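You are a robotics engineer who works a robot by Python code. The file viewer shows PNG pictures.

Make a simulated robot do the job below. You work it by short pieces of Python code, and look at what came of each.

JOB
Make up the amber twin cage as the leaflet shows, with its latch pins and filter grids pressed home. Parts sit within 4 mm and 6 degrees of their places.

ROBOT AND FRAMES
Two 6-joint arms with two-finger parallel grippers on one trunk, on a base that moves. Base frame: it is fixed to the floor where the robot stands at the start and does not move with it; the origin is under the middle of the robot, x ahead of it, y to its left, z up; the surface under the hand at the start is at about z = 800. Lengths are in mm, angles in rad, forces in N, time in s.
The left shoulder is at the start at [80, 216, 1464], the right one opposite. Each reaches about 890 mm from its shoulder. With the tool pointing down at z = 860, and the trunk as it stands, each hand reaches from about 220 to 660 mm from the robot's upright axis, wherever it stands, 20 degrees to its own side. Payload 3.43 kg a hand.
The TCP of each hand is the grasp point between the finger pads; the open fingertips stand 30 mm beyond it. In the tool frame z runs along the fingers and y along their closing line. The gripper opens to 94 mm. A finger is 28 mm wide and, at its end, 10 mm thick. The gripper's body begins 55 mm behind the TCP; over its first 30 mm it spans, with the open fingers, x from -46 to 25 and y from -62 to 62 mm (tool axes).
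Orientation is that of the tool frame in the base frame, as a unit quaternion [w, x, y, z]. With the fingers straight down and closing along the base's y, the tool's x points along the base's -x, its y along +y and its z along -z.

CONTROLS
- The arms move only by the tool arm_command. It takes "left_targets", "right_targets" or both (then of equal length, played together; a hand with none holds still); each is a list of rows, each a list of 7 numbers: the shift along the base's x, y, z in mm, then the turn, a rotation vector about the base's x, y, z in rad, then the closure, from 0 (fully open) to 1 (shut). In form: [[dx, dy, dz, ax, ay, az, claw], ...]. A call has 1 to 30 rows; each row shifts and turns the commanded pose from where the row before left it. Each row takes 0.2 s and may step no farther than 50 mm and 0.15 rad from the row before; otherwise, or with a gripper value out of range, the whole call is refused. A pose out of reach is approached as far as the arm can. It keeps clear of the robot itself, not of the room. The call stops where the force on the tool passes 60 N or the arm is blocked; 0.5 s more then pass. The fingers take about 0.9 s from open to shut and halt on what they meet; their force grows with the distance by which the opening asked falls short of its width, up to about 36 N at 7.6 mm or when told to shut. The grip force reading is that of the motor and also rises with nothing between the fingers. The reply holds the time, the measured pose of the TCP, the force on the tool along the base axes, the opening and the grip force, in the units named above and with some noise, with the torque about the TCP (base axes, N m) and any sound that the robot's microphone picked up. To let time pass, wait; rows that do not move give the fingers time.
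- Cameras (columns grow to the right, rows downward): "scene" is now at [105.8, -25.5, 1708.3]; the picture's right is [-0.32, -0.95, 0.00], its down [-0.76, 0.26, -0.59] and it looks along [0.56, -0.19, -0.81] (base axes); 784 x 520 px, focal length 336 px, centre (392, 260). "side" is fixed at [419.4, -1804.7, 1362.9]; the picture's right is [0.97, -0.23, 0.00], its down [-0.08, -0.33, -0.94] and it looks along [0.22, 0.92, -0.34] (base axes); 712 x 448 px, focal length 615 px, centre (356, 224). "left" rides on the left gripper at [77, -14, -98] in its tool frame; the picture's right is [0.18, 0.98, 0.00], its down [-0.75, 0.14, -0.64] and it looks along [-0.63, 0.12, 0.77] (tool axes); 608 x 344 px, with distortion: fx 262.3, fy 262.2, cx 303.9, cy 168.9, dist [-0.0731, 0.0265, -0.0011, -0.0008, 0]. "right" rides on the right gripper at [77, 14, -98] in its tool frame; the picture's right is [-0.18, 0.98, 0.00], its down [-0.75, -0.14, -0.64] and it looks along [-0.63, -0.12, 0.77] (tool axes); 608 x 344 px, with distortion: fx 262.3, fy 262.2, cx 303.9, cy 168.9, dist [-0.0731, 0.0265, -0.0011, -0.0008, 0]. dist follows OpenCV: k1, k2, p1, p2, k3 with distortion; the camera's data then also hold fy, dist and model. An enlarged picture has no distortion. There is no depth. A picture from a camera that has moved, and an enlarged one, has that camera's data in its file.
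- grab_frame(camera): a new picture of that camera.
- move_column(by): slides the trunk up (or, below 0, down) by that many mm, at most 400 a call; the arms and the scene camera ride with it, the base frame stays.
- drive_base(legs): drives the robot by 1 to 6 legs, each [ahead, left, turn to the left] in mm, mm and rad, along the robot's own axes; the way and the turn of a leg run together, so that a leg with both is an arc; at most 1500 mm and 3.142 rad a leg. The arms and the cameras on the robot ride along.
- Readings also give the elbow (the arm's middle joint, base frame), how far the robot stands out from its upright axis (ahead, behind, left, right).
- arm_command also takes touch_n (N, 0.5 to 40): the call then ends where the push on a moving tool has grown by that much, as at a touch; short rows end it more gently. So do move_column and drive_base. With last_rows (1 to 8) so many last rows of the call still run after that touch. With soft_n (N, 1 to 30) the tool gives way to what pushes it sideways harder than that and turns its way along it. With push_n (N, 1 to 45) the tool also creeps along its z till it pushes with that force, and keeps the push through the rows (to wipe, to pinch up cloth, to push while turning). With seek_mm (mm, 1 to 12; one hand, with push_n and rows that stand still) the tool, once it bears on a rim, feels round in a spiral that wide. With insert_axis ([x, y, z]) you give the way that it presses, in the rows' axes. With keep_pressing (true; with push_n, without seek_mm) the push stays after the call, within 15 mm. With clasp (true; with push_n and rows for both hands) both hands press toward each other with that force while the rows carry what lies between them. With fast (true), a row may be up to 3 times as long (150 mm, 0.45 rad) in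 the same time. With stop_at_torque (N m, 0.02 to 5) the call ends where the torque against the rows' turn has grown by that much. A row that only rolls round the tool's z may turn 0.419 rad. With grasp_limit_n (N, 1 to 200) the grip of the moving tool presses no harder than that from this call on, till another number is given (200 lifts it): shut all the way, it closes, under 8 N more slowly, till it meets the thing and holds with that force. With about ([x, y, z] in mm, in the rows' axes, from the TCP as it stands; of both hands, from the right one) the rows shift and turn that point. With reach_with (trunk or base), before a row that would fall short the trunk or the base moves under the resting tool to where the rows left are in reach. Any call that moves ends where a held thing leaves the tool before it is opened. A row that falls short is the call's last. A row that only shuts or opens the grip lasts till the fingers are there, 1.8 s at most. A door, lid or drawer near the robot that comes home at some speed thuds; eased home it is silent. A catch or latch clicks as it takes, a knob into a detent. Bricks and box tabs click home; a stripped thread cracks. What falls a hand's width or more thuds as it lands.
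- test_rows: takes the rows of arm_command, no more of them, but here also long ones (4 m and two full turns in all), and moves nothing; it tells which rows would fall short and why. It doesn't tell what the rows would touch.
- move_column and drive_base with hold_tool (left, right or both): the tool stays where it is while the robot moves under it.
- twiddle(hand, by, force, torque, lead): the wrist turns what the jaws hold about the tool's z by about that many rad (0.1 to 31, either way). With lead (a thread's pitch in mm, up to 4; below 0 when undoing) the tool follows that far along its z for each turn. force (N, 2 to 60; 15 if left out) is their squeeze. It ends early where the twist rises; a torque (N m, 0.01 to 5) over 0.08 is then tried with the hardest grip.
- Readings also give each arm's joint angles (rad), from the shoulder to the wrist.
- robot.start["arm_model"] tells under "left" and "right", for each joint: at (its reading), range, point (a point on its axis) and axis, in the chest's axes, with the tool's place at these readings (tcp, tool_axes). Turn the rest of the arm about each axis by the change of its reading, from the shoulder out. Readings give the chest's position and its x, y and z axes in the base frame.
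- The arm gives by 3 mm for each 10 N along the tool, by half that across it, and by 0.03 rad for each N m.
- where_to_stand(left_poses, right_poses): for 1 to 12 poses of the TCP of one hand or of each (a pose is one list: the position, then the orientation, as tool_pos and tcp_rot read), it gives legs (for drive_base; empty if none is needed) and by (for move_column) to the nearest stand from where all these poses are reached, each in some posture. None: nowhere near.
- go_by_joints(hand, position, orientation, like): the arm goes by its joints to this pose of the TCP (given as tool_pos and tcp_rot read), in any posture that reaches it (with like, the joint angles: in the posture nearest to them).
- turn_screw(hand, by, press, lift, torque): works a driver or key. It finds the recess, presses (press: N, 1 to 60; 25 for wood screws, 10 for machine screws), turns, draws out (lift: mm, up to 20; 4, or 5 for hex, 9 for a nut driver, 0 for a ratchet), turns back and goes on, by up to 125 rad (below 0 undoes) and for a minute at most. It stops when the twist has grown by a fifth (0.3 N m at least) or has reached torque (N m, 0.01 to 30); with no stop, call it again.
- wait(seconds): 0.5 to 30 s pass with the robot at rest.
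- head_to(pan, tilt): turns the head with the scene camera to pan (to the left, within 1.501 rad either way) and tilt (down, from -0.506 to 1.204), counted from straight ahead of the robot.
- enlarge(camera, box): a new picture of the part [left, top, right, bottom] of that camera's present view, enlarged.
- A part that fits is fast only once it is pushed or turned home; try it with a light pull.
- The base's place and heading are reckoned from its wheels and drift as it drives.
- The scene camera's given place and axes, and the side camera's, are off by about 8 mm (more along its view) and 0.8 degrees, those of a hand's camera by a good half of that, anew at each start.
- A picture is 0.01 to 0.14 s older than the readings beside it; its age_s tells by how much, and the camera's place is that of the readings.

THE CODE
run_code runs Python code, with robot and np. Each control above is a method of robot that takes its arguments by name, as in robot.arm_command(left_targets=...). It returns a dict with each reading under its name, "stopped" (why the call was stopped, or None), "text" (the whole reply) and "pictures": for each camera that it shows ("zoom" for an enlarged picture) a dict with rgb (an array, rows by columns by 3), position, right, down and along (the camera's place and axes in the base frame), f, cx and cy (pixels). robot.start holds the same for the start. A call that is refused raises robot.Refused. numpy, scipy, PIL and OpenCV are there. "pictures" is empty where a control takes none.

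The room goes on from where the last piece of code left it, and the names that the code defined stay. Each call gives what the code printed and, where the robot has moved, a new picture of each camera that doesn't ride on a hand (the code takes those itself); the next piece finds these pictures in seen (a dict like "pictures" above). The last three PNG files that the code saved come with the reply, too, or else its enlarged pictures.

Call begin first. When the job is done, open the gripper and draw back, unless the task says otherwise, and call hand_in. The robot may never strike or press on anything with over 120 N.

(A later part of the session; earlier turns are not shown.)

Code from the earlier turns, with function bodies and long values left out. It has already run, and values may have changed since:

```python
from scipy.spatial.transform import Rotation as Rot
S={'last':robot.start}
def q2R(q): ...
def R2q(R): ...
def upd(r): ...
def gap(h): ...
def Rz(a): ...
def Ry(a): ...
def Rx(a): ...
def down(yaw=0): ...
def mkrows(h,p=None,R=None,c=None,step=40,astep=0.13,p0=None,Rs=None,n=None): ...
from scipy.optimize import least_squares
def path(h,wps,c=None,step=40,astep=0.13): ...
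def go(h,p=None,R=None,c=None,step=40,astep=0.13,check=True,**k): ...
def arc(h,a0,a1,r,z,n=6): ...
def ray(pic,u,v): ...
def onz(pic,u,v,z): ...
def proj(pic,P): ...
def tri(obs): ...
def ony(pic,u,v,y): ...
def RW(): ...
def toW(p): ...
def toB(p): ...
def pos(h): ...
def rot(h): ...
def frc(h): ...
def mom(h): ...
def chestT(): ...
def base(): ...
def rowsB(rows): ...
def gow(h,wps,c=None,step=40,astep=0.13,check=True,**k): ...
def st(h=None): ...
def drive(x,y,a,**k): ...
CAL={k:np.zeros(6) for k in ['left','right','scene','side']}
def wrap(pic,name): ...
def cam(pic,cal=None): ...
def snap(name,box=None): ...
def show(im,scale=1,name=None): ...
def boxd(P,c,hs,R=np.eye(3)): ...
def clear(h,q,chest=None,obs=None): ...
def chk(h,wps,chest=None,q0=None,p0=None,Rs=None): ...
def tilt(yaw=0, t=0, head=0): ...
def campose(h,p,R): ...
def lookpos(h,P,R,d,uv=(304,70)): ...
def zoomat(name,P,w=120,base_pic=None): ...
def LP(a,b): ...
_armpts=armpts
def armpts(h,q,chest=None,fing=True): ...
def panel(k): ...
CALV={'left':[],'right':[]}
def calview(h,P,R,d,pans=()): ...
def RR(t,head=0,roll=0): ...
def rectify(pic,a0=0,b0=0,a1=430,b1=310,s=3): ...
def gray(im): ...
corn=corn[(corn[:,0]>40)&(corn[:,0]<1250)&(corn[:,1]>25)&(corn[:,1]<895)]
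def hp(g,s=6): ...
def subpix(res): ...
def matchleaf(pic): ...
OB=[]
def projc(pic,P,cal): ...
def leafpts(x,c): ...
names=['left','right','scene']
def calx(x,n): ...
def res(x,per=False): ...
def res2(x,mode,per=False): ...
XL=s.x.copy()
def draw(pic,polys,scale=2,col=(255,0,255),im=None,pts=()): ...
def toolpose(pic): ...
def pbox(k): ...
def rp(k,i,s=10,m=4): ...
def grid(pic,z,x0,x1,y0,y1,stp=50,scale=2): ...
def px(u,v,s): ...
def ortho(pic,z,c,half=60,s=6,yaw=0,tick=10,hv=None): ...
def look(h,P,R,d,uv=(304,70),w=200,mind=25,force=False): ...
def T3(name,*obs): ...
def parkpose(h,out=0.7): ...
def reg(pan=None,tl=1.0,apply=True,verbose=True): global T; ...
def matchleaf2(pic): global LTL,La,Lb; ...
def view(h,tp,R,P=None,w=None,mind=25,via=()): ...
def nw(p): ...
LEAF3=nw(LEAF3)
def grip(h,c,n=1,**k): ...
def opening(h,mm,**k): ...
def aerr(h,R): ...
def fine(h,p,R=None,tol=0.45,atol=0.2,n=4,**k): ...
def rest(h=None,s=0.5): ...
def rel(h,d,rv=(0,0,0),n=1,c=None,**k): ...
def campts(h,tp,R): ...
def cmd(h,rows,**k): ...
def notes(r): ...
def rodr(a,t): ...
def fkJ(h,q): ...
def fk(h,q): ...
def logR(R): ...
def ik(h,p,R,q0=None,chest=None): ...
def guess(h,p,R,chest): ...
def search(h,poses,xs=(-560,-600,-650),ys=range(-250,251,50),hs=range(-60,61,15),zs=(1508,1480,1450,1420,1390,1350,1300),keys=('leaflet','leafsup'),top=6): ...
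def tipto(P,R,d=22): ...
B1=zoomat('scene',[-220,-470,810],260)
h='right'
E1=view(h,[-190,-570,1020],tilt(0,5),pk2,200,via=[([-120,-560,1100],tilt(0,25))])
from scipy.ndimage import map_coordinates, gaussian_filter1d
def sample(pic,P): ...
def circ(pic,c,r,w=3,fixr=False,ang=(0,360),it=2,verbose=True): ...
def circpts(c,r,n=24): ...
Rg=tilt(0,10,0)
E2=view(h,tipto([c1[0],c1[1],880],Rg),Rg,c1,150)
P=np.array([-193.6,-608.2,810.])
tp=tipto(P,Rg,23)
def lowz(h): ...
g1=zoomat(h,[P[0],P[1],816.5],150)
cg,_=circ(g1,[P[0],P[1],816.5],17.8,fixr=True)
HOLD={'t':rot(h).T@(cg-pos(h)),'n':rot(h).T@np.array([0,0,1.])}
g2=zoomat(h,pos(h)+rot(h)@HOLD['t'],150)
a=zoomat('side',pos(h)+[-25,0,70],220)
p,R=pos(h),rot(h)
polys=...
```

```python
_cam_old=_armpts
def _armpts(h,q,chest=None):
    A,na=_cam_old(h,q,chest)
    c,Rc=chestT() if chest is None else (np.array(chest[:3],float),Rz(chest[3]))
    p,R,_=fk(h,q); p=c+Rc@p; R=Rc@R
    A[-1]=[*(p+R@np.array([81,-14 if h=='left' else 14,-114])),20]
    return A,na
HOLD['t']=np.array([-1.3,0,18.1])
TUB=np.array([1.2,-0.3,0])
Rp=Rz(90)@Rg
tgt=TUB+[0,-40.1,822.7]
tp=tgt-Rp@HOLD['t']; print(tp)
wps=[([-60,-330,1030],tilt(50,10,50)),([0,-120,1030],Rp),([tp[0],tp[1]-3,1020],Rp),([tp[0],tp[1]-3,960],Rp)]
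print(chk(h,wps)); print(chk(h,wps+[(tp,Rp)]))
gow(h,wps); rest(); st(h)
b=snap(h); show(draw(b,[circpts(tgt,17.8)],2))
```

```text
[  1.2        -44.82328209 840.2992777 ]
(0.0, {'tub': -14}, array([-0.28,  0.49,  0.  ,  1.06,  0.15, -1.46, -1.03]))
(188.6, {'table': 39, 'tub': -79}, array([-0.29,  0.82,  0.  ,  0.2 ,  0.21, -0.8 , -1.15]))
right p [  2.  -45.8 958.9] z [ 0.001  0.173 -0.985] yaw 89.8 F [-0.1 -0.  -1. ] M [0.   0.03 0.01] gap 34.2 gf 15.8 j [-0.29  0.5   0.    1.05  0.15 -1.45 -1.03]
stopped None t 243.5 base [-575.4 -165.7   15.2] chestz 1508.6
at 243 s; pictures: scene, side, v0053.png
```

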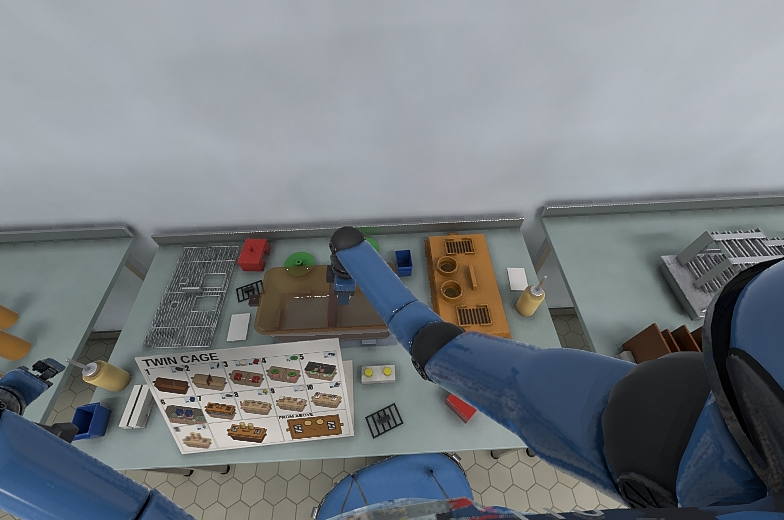

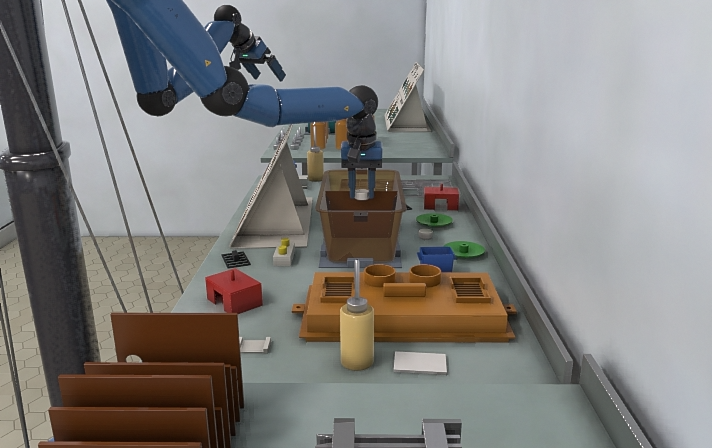

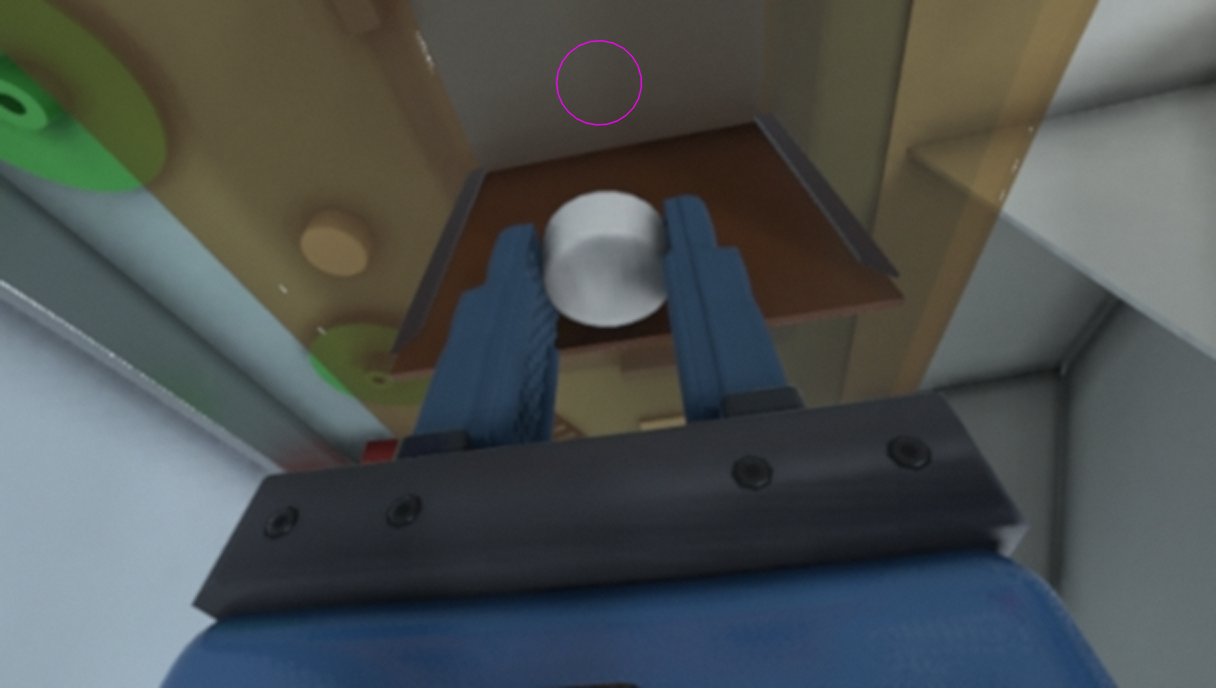

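```python
def divmodel(o=TUB,side=-1):
    y=side*2.25
    return [np.array([[-89.5,y,932.6],[89.5,y,932.6],[74.5,y,806.6],[-74.5,y,806.6],[-89.5,y,932.6]])+o,
            np.array([[-67.5,side*5.6,807],[-81,side*5.6,915],[-89.3,side*5.6,923]])+o,np.array([[67.5,side*5.6,807],[81,side*5.6,915],[89.3,side*5.6,923]])+o]
z=snap(h,[170,30,480,205]); show(draw(z,divmodel(),2))
b0=base()
for cz in [1480,1460,1440]:
    ch=[b0[0],b0[1],cz,b0[2]]; q,e=ik(h,tp,Rp,guess(h,tp,Rp,ch),ch); print(cz,e,q.round(2),{k:round(v) for k,v in clear(h,q,ch).items()})
```

```text
1480 0.015864517661388893 [-0.29  0.67  0.    0.44  0.17 -1.02 -1.11] {'leaflet': 70, 'leafsup': 85, 'table': 9, 'wall': 309, 'tub': -61, 'botL': 575, 'botR': 414, 'top': 162, 'rack': 536}
1460 0.004888824163324068 [-0.29  0.58  0.    0.66  0.16 -1.16 -1.08] {'leaflet': 64, 'leafsup': 85, 'table': 9, 'wall': 309, 'tub': -61, 'botL': 575, 'botR': 405, 'top': 162, 'rack': 512}
1440 0.03057807812492093 [-0.29  0.54  0.    0.81  0.16 -1.26 -1.06] {'leaflet': 62, 'leafsup': 85, 'table': 9, 'wall': 309, 'tub': -61, 'botL': 575, 'botR': 399, 'top': 162, 'rack': 496}
at 243 s; pictures: v0054.png
```

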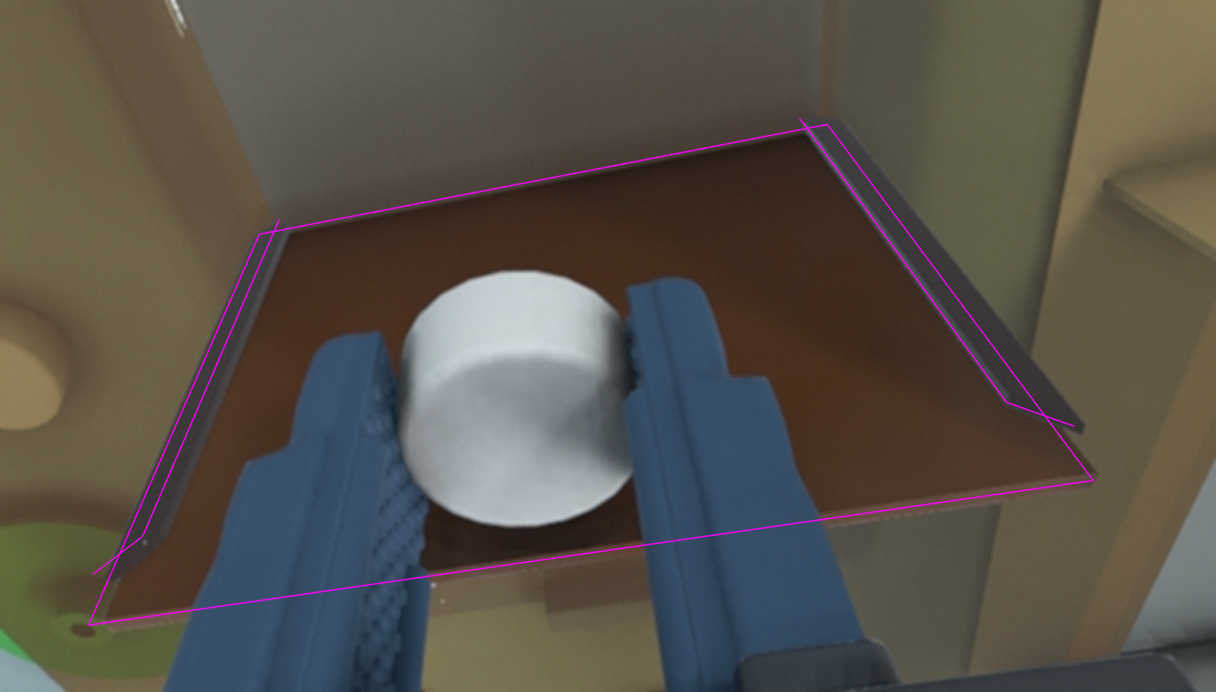

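```python
def column(z,**k):
    d=z-S['last']['chest position'][2]; d=min(d,S['last']['trunk travel left (down, up)'][1])
    r=upd(robot.move_column(by=float(d),**k)); notes(r); return r
TUB=np.array([-0.4,0.1,0]); tgt=TUB+[0,-40.1,822.7]; tp=tgt-Rp@HOLD['t']
column(1465,touch_n=8); st(h)
go(h,tp+[0,-1,14],Rp,step=12,touch_n=5); fine(h,tp+[0,0,8],Rp,n=3,touch_n=5); st(h)
r=rel(h,[0,0,-12],n=10,touch_n=3); rest(); st(h)
print('puck top at',pos(h)+rot(h)@HOLD['t'])
z=snap(h,[170,30,480,205]); show(draw(z,divmodel()+[circpts(tgt,17.8)],2))
```

```text
right p [  2.2 -45.7 915.9] z [ 0.001  0.173 -0.985] yaw 89.8 F [ 0.1 -0.9  0.6] M [0.01 0.01 0.02] gap 34.2 gf 16.6 j [-0.29  0.5   0.    1.04  0.15 -1.44 -1.03]
stopped None t 246.8 base [-575.4 -165.7   15.2] chestz 1466.4
fine err [ 1.42 -0.29  0.3 ] [ 0.11 -0.03  0.25] n 2
right p [ -1.8 -44.1 848. ] z [ 0.     0.172 -0.985] yaw 89.8 F [-0.2  0.5 -0.1] M [0.03 0.03 0.03] gap 34.2 gf 17.1 j [-0.3   0.58  0.    0.68  0.16 -1.17 -1.06]
stopped None t 251.5 base [-575.4 -165.7   15.2] chestz 1466.4
  >> stopped in row 9 (right hand): the force on the tool changed by as much as was asked; 
right p [ -0.8 -44.  841.3] z [ 0.     0.172 -0.985] yaw 89.8 F [0.9 0.6 0.9] M [ 0.03 -0.01  0.03] gap 34.2 gf 16.1 j [-0.3   0.6   0.    0.63  0.16 -1.13 -1.07]
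stopped None t 254.3 base [-575.4 -165.7   15.2] chestz 1465.4
puck top at [ -0.81684993 -39.59588375 823.69221621]
at 254 s; pictures: scene, side, v0055.png
```

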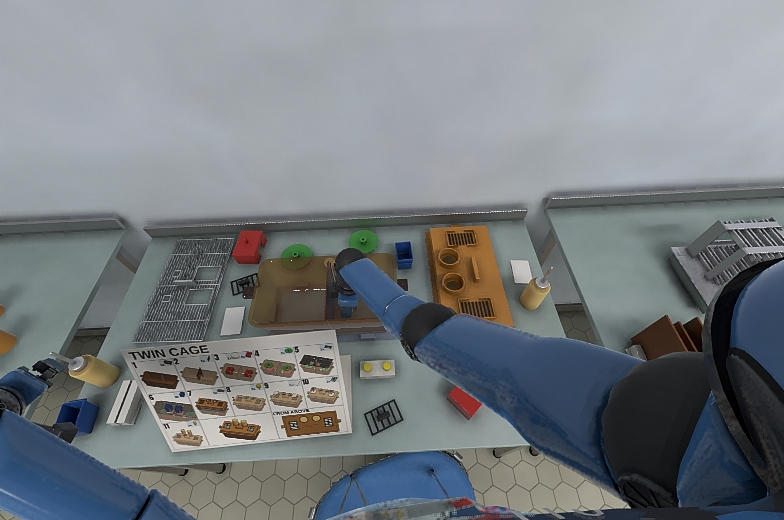

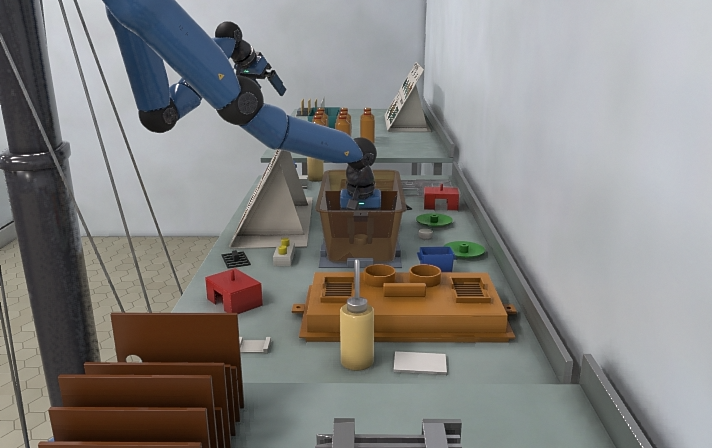

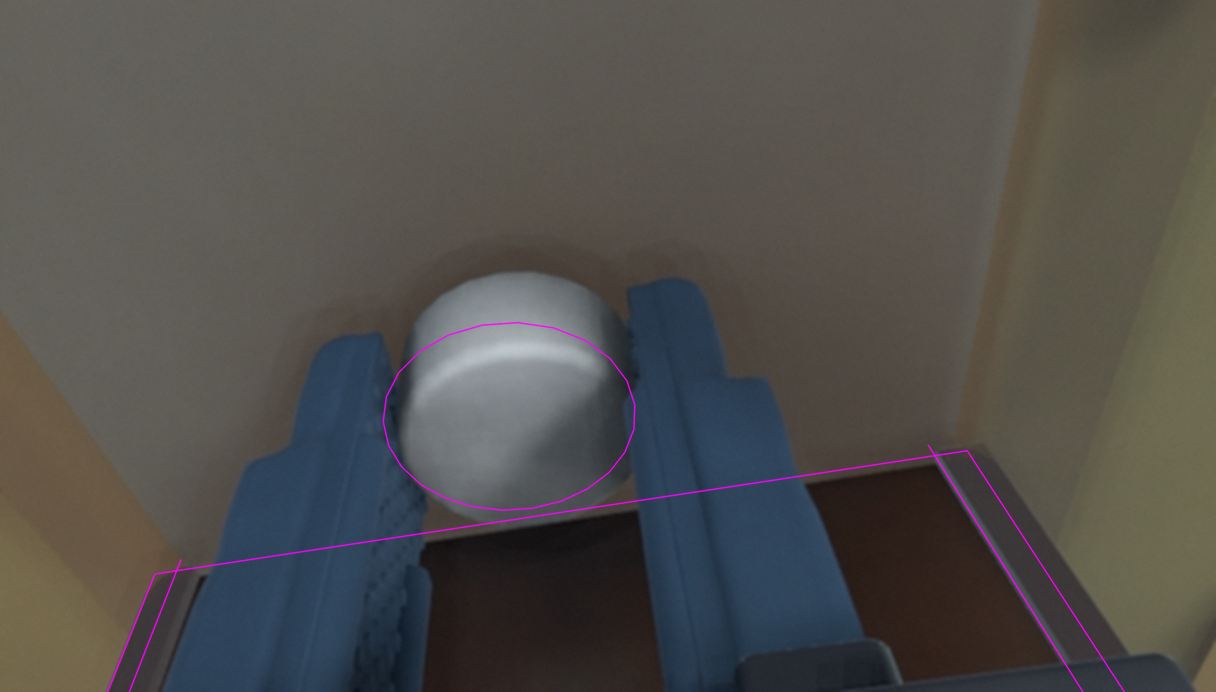

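```python
rel(h,[0,-0.6,0.3]); opening(h,48); rel(h,[0,-3,25],n=2); rel(h,[0,0,105],n=4,touch_n=8); rest(); st(h)
z=snap(h,[170,0,480,175]); cp,rp_=circ(z,tgt,17.8); show(draw(z,divmodel()+[circpts(tgt,17.8)],2))
column(1508)
go(h,[0,-60,1060],Rp)
zs_=zoomat('scene',[0,0,900],175); show(zs_,1.5); circ(zs_,tgt,17.8); circ(zs_,[0,203,938],3.5,w=2); circ(zs_,[0,-203,938],3.5,w=2)
```

```text
right p [ -0.2 -49.3 971.4] z [-0.     0.175 -0.985] yaw 89.8 F [0.2 0.9 0.1] M [-0.01  0.03 -0.04] gap 48.1 gf 0.1 j [-0.29  0.47  0.    1.26  0.15 -1.64 -1.  ]
stopped None t 261.4 base [-575.4 -165.7   15.2] chestz 1465.4
circ [ -0.76 -40.11 822.7 ] r 17.95 inl 67
circ [  0.22 -40.92 822.7 ] r 17.71 inl 66
circ [  0.32 202.31 938.  ] r 3.44 inl 71
circ [   0.5  -202.95  938.  ] r 4.24 inl 50
at 263 s; pictures: scene, side, v0056.png, v0057.png
```

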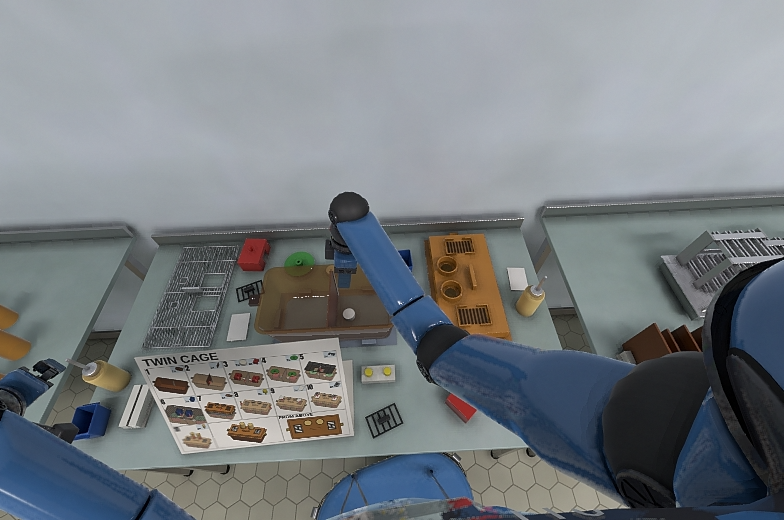

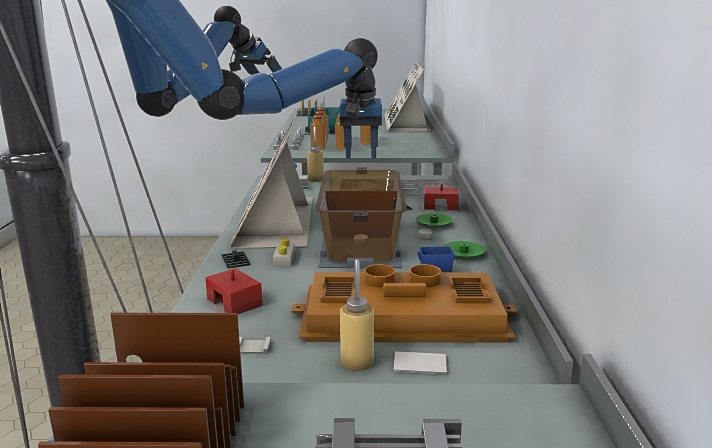

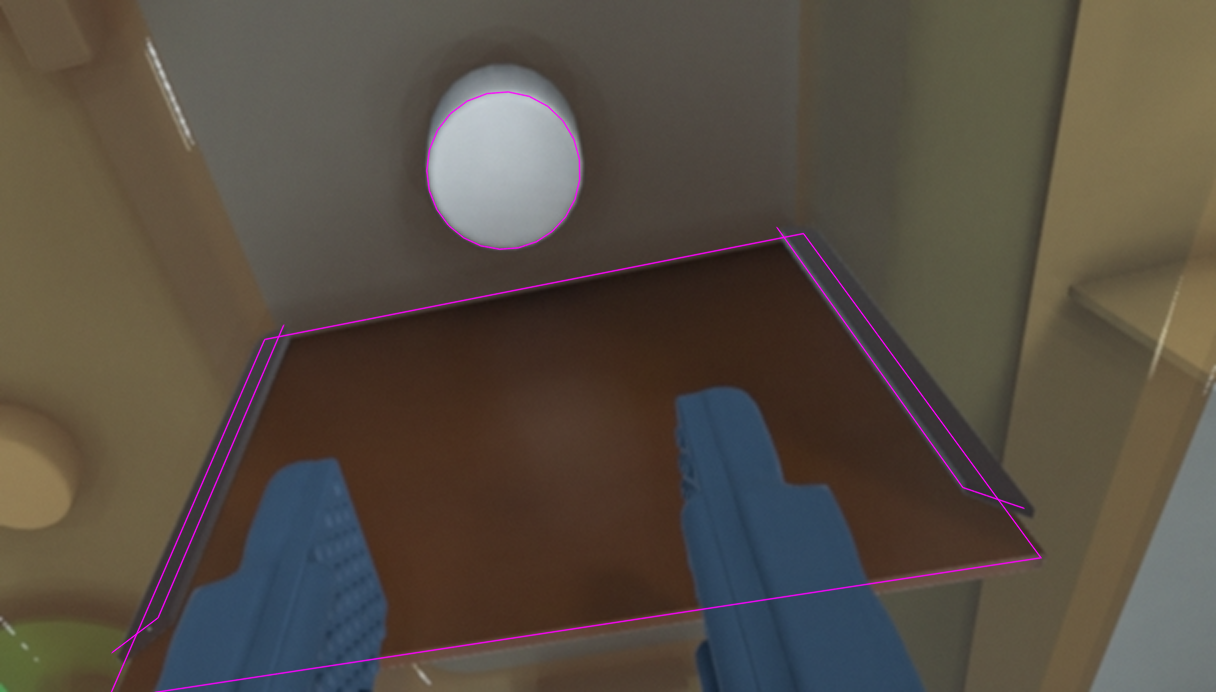

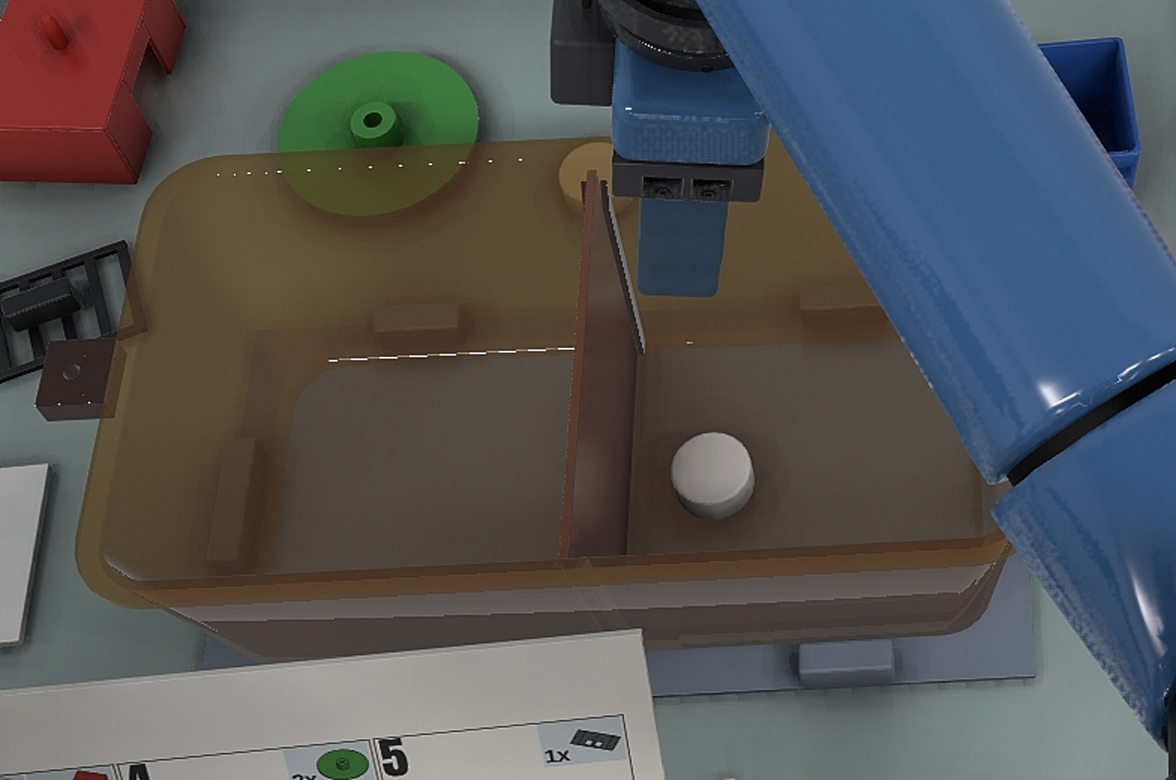

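```python
cs=np.array([onz(B1,*px(u,v,1.5),848) for u,v in [(436,433),(549,453),(521,619),(401,598)]]); print(cs.round(1),cs.mean(0))
hc=cs.mean(0); ax=(cs[0]+cs[1]-cs[2]-cs[3])/2; hyaw=np.degrees(np.arctan2(ax[1],ax[0])); print(hyaw,np.linalg.norm(ax),np.linalg.norm(cs[0]-cs[1]))
opening(h,30)
R1=RR(15,hyaw+90); R2=RR(15,hyaw-90)
tp1=lookpos(h,hc,R1,230,(304,60)); tp2=lookpos(h,hc,R2,230,(304,60)); print(tp1,tp2)
print(chk(h,[([-100,-330,1040],tilt(60,10,60)),(tp1,R1)]))
H1=view(h,tp1,R1,hc-[0,0,15],260,via=[([-100,-330,1040],tilt(60,10,60))])
show(H1,2); st(h)
```

```text
[[-193.5 -369.1  848. ]
 [-245.  -415.8  848. ]
 [-311.5 -343.   848. ]
 [-260.6 -295.5  848. ]] [-252.68580997 -355.85665489  848.        ]
-47.620670196126405 99.11498838395462 69.4839176674667
[-268.32220667 -372.16160405  967.66783926] [-237.04941327 -339.55170573  967.66783926]
(0.0, {}, array([ 0.63, -0.6 ,  0.  ,  2.22,  0.23, -1.5 , -1.11]))
Traceback (most recent call last):
  File "code60", line 8, in <module>
    H1=view(h,tp1,R1,hc-[0,0,15],260,via=[([-100,-330,1040],tilt(60,10,60))])
  File "code32", line 5, in view
    gow(h,wps); upd(robot.wait(seconds=0.5)); b=snap(h)
    ~~~^^^^^^^
  File "code11", line 35, in gow
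    if 'fall short' in t: raise Exception(t)
                          ^^^^^^^^^^^^^^^^^^
Exception: right hand would fall short: row 12, 13 (row 12: the arm would meet the robot's body; short by 38.0 mm and 0.07 rad; no clear posture reaches the last pose from here; it does with the base -100.0 mm ahead and 0.0 to the left; it does with the tool turned by [-0.244, 0.087, -0.052] rad about the base axes; with reach_with the robot looks for a place from which the rows are in reach)
at 265 s; pictures: scene, side
```

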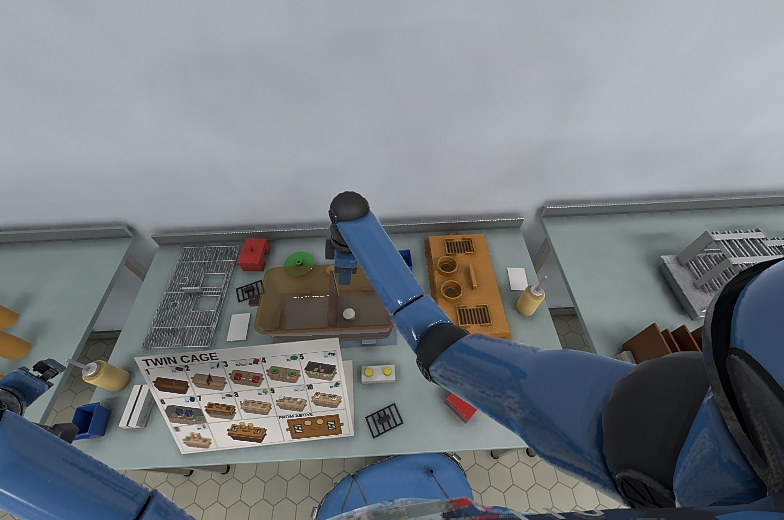

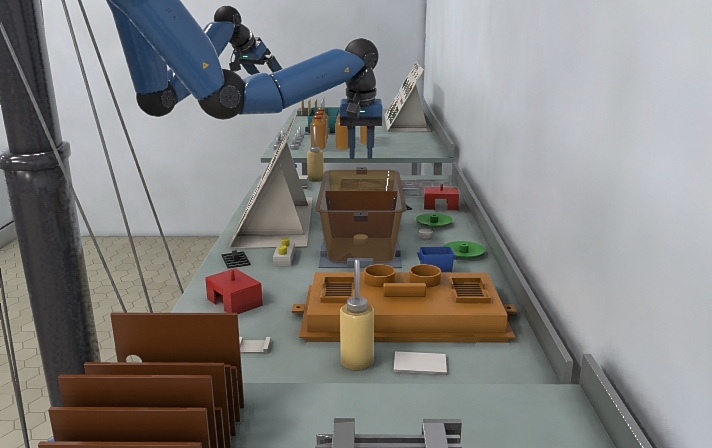

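```python
opening(h,94)
R2=RR(5,hyaw-90); tp2=lookpos(h,hc,R2,240,(304,70)); print(tp2)
via=[([-60,-300,1050],tilt(20,8,20)),([-150,-330,1010],down(-60))]
H2=view(h,tp2,R2,hc-[0,0,15],260,via=via)
show(H2,2); st(h)
```

```text
[-243.29641768 -347.86929526  975.881334  ]
right p [-243.  -345.4  978.5] z [-0.068 -0.055 -0.996] yaw -137.7 F [-0.2 -0.6  0.4] M [-0.01 -0.03  0.03] gap 93.9 gf 0.1 j [ 0.17 -0.4   0.    2.15 -0.05 -1.83  2.48]
stopped None t 273.4 base [-575.4 -165.7   15.2] chestz 1507.2
at 273 s; pictures: scene, side, v0058.png
```

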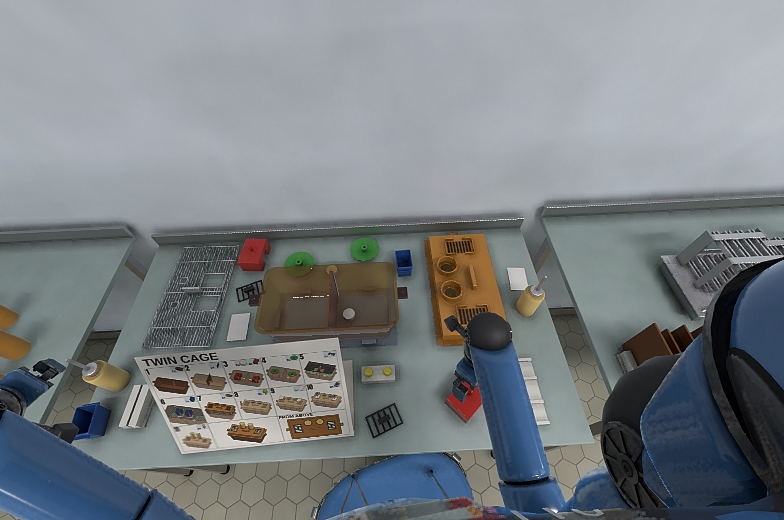

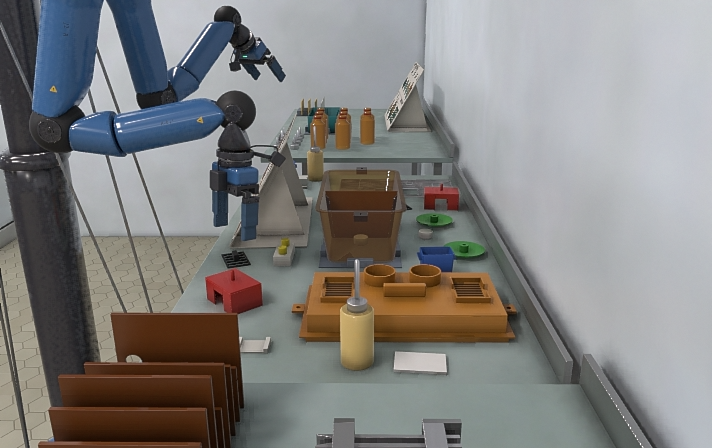

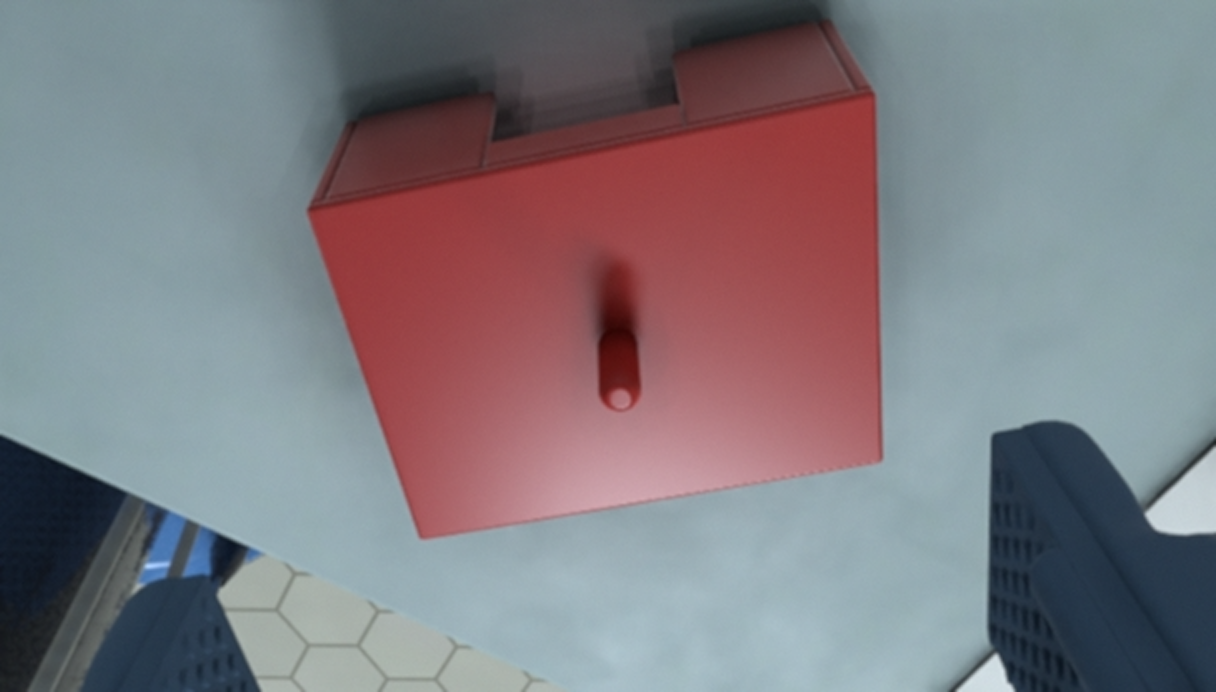

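```python
def rectpts(c,yaw,a,b): return np.array(c,float)+np.array([[a,b,0],[a,-b,0],[-a,-b,0],[-a,b,0],[a,b,0]],float)@Rz(yaw).T
def rect(pics,c,yaw,a,b,w=3,fix=False,it=3,verbose=True,sides=(0,1,2,3),frac=0.9):
    if isinstance(pics,dict): pics=[pics]
    c=np.array(c,float)
    for _ in range(it):
        R=Rz(yaw); data=[]
        for pic in pics:
          for sidx in sides:
            n=[np.array([1.,0,0]),np.array([0,1.,0]),np.array([-1.,0,0]),np.array([0,-1.,0])][sidx]; t=np.array([-n[1],n[0],0])
            d,l=(a,b) if sidx%2==0 else (b,a); ts=np.linspace(-l*frac,l*frac,25); ws=np.arange(-w,w,0.1)
            Pl=n*(d+ws)[None,:,None]+t*ts[:,None,None]
            I=sample(pic,c+Pl@R.T); Gd=np.linalg.norm(gaussian_filter1d(I,3,axis=1,order=1),axis=2); ok=~np.isnan(Gd).any(1); Gd=np.nan_to_num(Gd)
            for i in np.where(ok&(Gd.max(1)>0.25))[0]: data.append((*(c+R@Pl[i,Gd[i].argmax()])[:2],*n[:2],sidx%2))
        Dt=np.array(data)
        def f(x):
            L=(Dt[:,:2]-x[:2])@Rz(x[2])[:2,:2]; hw=np.where(Dt[:,4]==0,a if fix else x[3],b if fix else x[4]); return (L*Dt[:,2:4]).sum(1)-hw
        s=least_squares(f,[c[0],c[1],yaw,a,b],loss='cauchy',f_scale=0.25); c[:2]=s.x[:2]; yaw=s.x[2]
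        if not fix: a,b=s.x[3:5]
        w=max(w*0.6,1.2)
    if verbose: print('rect',c.round(2),'yaw',round(yaw,2),'size',round(2*a,1),round(2*b,1),'inl',int((np.abs(f(s.x))<0.4).sum()),'of',len(Dt))
    return c,yaw,a,b
cs2=np.array([onz(H2,*px(u,v,2),848) for u,v in [(309,210),(874,93),(882,461),(421,539)]]); print(cs2.round(1),cs2.mean(0))
hc,hyaw,_,_=rect(H2,cs2.mean(0),hyaw,50,35,w=2)
print(T3('pegtip',(H2,620,398,2),(B1,475,512,1.5)))
Rh=down(hyaw-90)
opening(h,24)
go(h,[hc[0],hc[1],915],Rh); fine(h,[hc[0],hc[1],905],Rh,n=2); rest()
z=zoomat(h,hc,260); hc,hyaw,_,_=rect(z,hc,hyaw,50,35,w=2); show(draw(z,[rectpts(hc,hyaw,50,35),[hc,hc+[0,0,20]]],2)); st(h)
```

```text
[[-261.5 -298.1  848. ]
 [-194.9 -372.   848. ]
 [-246.6 -418.5  848. ]
 [-313.5 -344.4  848. ]] [-254.1147282  -358.24777773  848.        ]
rect [-254.46 -358.36  848.  ] yaw -48.05 size 100.3 69.5 inl 90 of 100
pegtip [-252.8 -356.1  872.9] [1.18, 1.18]
[-252.77969522 -356.08532866  872.8684773 ]
fine err [-1.91  0.34 -0.3 ] [-0.1  -0.05 -0.08] n 1
rect [-254.31 -356.92  848.  ] yaw -48.07 size 100.1 70.8 inl 81 of 91
right p [-252.5 -358.6  905.3] z [ 0.  0. -1.] yaw -138.0 F [-0.7  0.4  0.4] M [-0.02 -0.   -0.02] gap 24.0 gf 0.1 j [ 0.29 -0.45  0.    1.96  0.   -1.51  2.39]
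stopped None t 279.2 base [-575.4 -165.7   15.2] chestz 1507.2
at 279 s; pictures: scene, side, v0059.png
```

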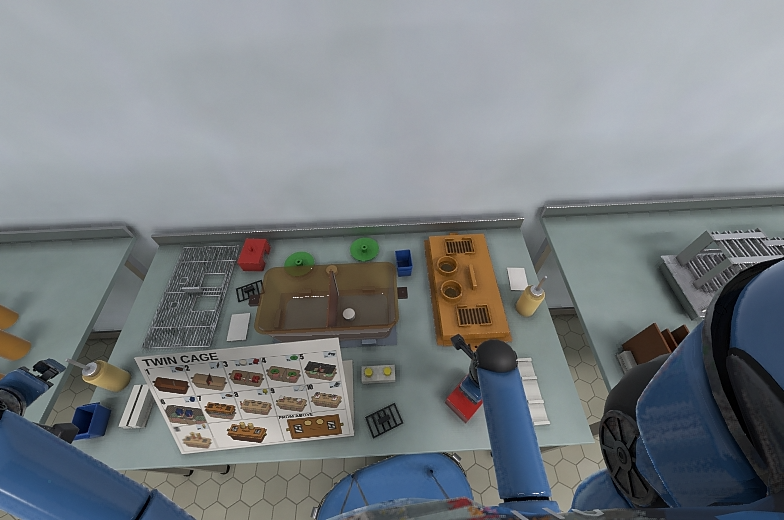

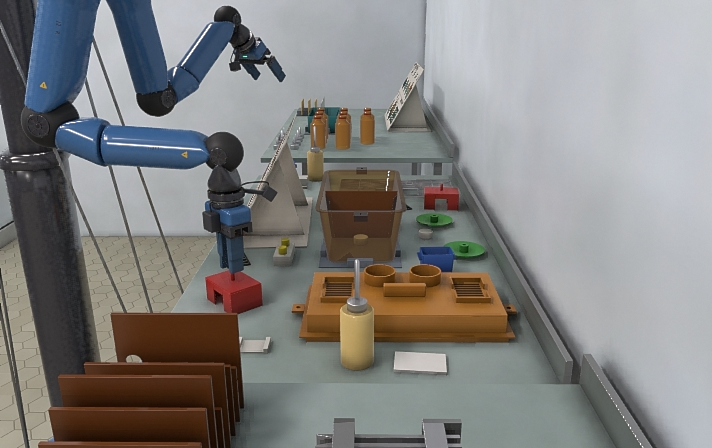

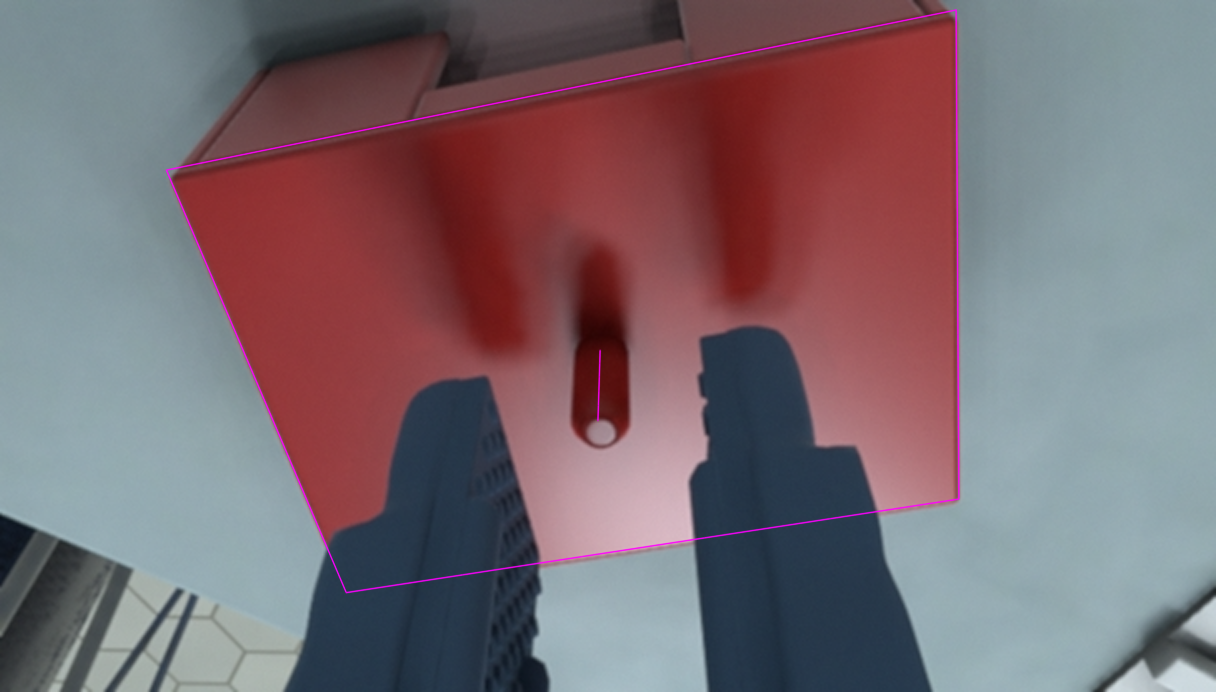

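```python
hc=np.array([-254.5,-357.6,848])
go(h,[hc[0],hc[1],886],Rh,step=10,touch_n=4); fine(h,[hc[0],hc[1],880],Rh,n=2,touch_n=4)
grip(h,1,grasp_limit_n=30); rest(); st(h)
z0=zoomat(h,hc,330); c_,y_,_,_=rect(z0,hc,hyaw,50,35,w=3,fix=True)
def setheld(h,c,yaw): 
    global HOLD
    HOLD={'t':rot(h).T@(np.array(c)-pos(h)),'R':rot(h).T@Rz(yaw)}; print('held',HOLD['t'].round(2))
def held(h): return pos(h)+rot(h)@HOLD['t'], rot(h)@HOLD['R']
def yawof(R): return np.degrees(np.arctan2(R[1,0],R[0,0]))
def forheld(c,yaw):
    R=Rz(yaw)@HOLD['R'].T; return np.array(c,float)-R@HOLD['t'],R
setheld(h,c_,y_)
rel(h,[0,0,50],n=3); rest(); st(h)
c1,R1=held(h); z=zoomat(h,c1,330); print(c1,yawof(R1)); rect(z,c1,yawof(R1),50,35,w=3)
show(np.vstack([draw(z0,[rectpts(c_,y_,50,35)],1.5),draw(z,[rectpts(c1,yawof(R1),50,35)],1.5)]))
```

```text
fine err [ 0.02 -0.56  0.  ] [ 0.    0.   -0.08] n 1
right p [-254.3 -356.9  880.2] z [ 0.  0. -1.] yaw -138.0 F [-0.   0.1  1.4] M [-0.   -0.02 -0.01] gap 6.6 gf 32.0 j [ 0.28 -0.44  0.    1.88  0.   -1.44  2.4 ]
stopped None t 283.3 base [-575.4 -165.7   15.2] chestz 1507.2
rect [-254.71 -356.1   848.  ] yaw -47.91 size 100 70 inl 51 of 89
held [ 0.27 -0.83 32.2 ]
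right p [-255.8 -356.5  930.1] z [ 0.  0. -1.] yaw -138.0 F [ 1.3 -0.1 -0.6] M [ 0.   -0.02 -0.02] gap 6.6 gf 31.5 j [ 0.28 -0.47  0.    2.05  0.   -1.58  2.4 ]
stopped None t 284.7 base [-575.4 -165.7   15.2] chestz 1507.2
[-256.1387761  -355.73958277  897.9       ] -47.912607416404626
rect [-255.49 -356.82  897.9 ] yaw -48.1 size 100.5 69.6 inl 79 of 89
at 285 s; pictures: scene, side, v0060.png
```

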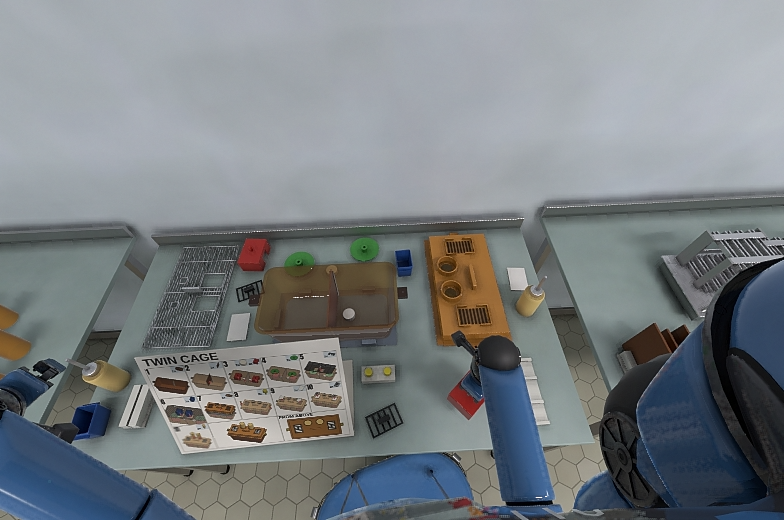

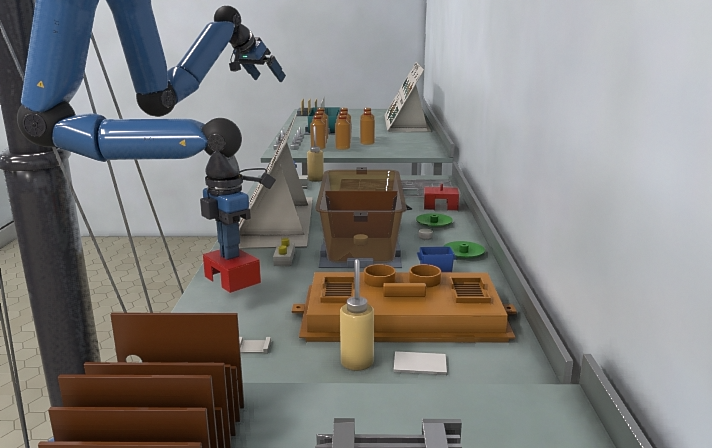

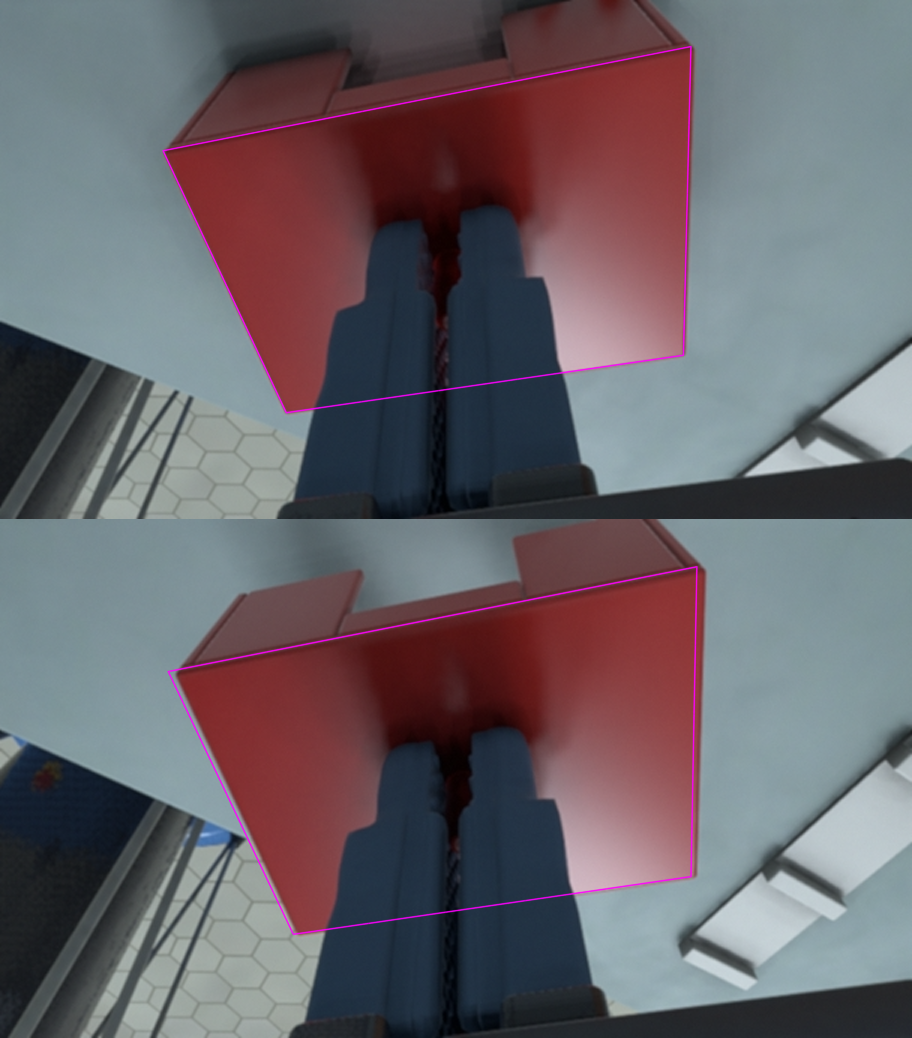

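```python
for pic in [z0,z,H2,E1,E2,g1,g2]+[v[0] for v in CALV['right'][:6]]:
    M=np.array([pic['right'],pic['down'],pic['along']])
    print((pic['tR'].T@(np.array(pic['position'])-pic['tp'])).round(2),(M@pic['tR'])[2].round(4))
```

```text
[ 77.33  13.25 -97.7 ] [-0.631  -0.118   0.7668]
[ 76.68  14.27 -97.5 ] [-0.6302 -0.1182  0.7674]
[ 76.03  14.3  -96.08] [-0.6307 -0.1172  0.7671]
[ 77.28  15.57 -95.93] [-0.6305 -0.1186  0.7669]
[ 76.73  14.93 -96.88] [-0.6302 -0.1182  0.7674]
[ 78.18  13.91 -99.75] [-0.6301 -0.1185  0.7675]
[ 78.29  15.1  -97.94] [-0.6303 -0.1196  0.7671]
[ 77.82  14.01 -97.28] [-0.6297 -0.1194  0.7674]
[ 78.91  13.62 -99.4 ] [-0.6301 -0.1161  0.7679]
[ 77.07  15.8  -96.94] [-0.6299 -0.1181  0.7677]
[ 76.42  16.83 -97.79] [-0.6302 -0.123   0.7666]
[ 78.21  14.28 -98.37] [-0.6326 -0.1184  0.7654]
[ 78.18  14.33 -97.45] [-0.6323 -0.1173  0.7658]
at 285 s; pictures: none, as the robot has not moved
```

```python
MIX=[0.0]
def cam(pic,cal=None):
    C=np.array(pic['position'],float); M=np.array([pic['right'],pic['down'],pic['along']],float)
    U,_,Vt=np.linalg.svd(M); M=U@Vt
    if 'name' not in pic: return C,M
    if 'tp' in pic:
        C2=pic['tp']+pic['tR']@np.array([77.3,-14.4 if pic['name']=='left' else 14.4,-97.7]); C=C+(C2-C)*MIX[0]
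    c=CAL[pic['name']] if cal is None else cal
    C=C+M.T@c[:3]; M=Rot.from_rotvec(c[3:6]).as_matrix().T@M
    Tt=pic['T']; R=Rz(Tt['yaw'])
    return R.T@(C-Tt['o']), M@R
x0=XL.copy()
for m in [0,0.5,1.0]:
    MIX[0]=m; s3=least_squares(res,np.zeros(29),loss='soft_l1',f_scale=0.5)
    E=res(s3.x,True); print(m,[np.concatenate([e for e,(p,o,k) in zip(E,OB) if k[0]==n]).std().round(3) for n in names],s3.x[11:].round(1))
MIX[0]=0
```

```text
0 [np.float64(0.697), np.float64(0.721), np.float64(0.281)] [  1.   -1.3  -6.6   6.6  -7.2  -4.8   1.8   2.3  -1.4  -3.2  -3.5   1.8   2.4  -4.8  20.4 -10.4  -7.6  19.2]
0.5 [np.float64(0.513), np.float64(0.581), np.float64(0.307)] [  1.2  -0.1  -6.4   9.6  -6.8  -4.2   1.8   1.7  -1.9  -4.8  -3.7   1.9   2.3  -4.6  20.6 -10.6  -7.5  19. ]
1.0 [np.float64(0.726), np.float64(0.782), np.float64(0.323)] [  1.6   0.8  -6.1  11.   -7.3  -4.1   1.3   0.9  -2.1  -7.6  -2.6   2.3   2.6  -4.6  20.9 -10.7  -7.7  19. ]
at 285 s; pictures: none, as the robot has not moved
```

```python
MIX[0]=0.5
s3=least_squares(res,np.zeros(29),loss='soft_l1',f_scale=0.5)
for n in names[:2]: CAL[n]=calx(s3.x,n)
print(np.abs(leafpts(s3.x,corn.astype(int).astype(float))-LEAF3).mean(0))
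LOG=[]; cum=np.zeros(3)
for i in range(16):
    d=np.array([6,0,5.]) if i<10 else np.array([0,0,3.])
    rel(h,d); cum=cum+d; pic=snap(h)
    c_,Rc=chestT(); pf,Rf,_=fk(h,S['last'][h+'_joint angles']); pf=c_+Rc@pf
    pc=toW(np.array(pic['position'])-pic['tR']@np.array([77.3,14.4,-97.7]))
    LOG.append(np.r_[pos(h)-cum,pc-cum,pf-cum,c_])
LOG=np.array(LOG); print((LOG-np.r_[LOG[:,:3].mean(0),LOG[:,:3].mean(0),LOG[:,:3].mean(0),LOG[:,9:].mean(0)]).round(1))
print(LOG.std(0).round(2))
```

```text
[0.24950991 0.07868614 0.17288317]
[[-0.  -0.2  1.3  0.5  0.3  0.2 -0.5 -1.1  0.1 -0.3 -0.5 -0.2]
 [ 0.   0.2  1.   0.2 -0.3 -0.9 -0.2 -1.2 -0.2 -0.1 -0.6 -0.2]
 [-0.6  0.5  0.1 -1.  -0.5 -0.6 -1.3 -1.2 -0.5 -0.1 -0.6 -0.2]
 [-0.5  0.9 -0.5 -0.8 -0.5 -0.1 -0.9 -0.2 -0.3  0.2  0.1 -0.1]
 [-0.6 -0.1 -0.8 -1.2 -0.4 -0.1 -0.6 -0.3 -0.7 -0.2  0.1 -0.1]
 [ 0.7 -0.6 -0.1 -0.1  1.  -2.  -0.7 -0.3 -1.1  0.2  0.1 -0.1]
 [ 0.8  0.6 -0.   0.6 -1.2 -0.8 -0.2 -0.4 -0.6  0.3  0.2 -0.1]
 [ 0.8  0.1  0.6  0.1  0.4 -0.5 -0.4  0.1 -0.3 -0.   0.2 -0.1]
 [-0.8  0.3 -0.  -0.3 -0.1  0.5  0.2 -0.  -0.2 -0.1  0.2 -0.1]
 [-0.1  0.5 -1.   0.  -0.1  0.1  0.  -0.  -0.3  0.3  0.2 -0.1]
 [ 0.4  0.7 -0.6 -0.3  0.  -0.3 -0.4 -0.  -0.7 -0.1  0.2 -0.1]
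 [-0.4 -0.3 -0.4 -0.2 -0.8 -0.2  0.1 -0.1 -0.6 -0.1  0.1  0.2]
 [ 0.3 -1.1  0.9 -0.2  0.3 -0.1  0.4 -0.1  0.1  0.   0.1  0.2]
 [-0.8  0.1  0.6 -1.  -0.3 -0.7  1.1 -0.1 -0.2  0.   0.1  0.2]
 [-0.7  0.4  0.1 -1.  -0.1 -0.3 -0.4  0.1 -0.9 -0.1  0.1  0.2]
 [ 1.4 -2.  -0.8 -1.2 -0.2 -0.3  0.3 -1.1  0.   0.   0.1  0.2]]
[0.65 0.72 0.68 0.58 0.49 0.56 0.56 0.47 0.33 0.18 0.27 0.16]
at 295 s; pictures: scene, side
```

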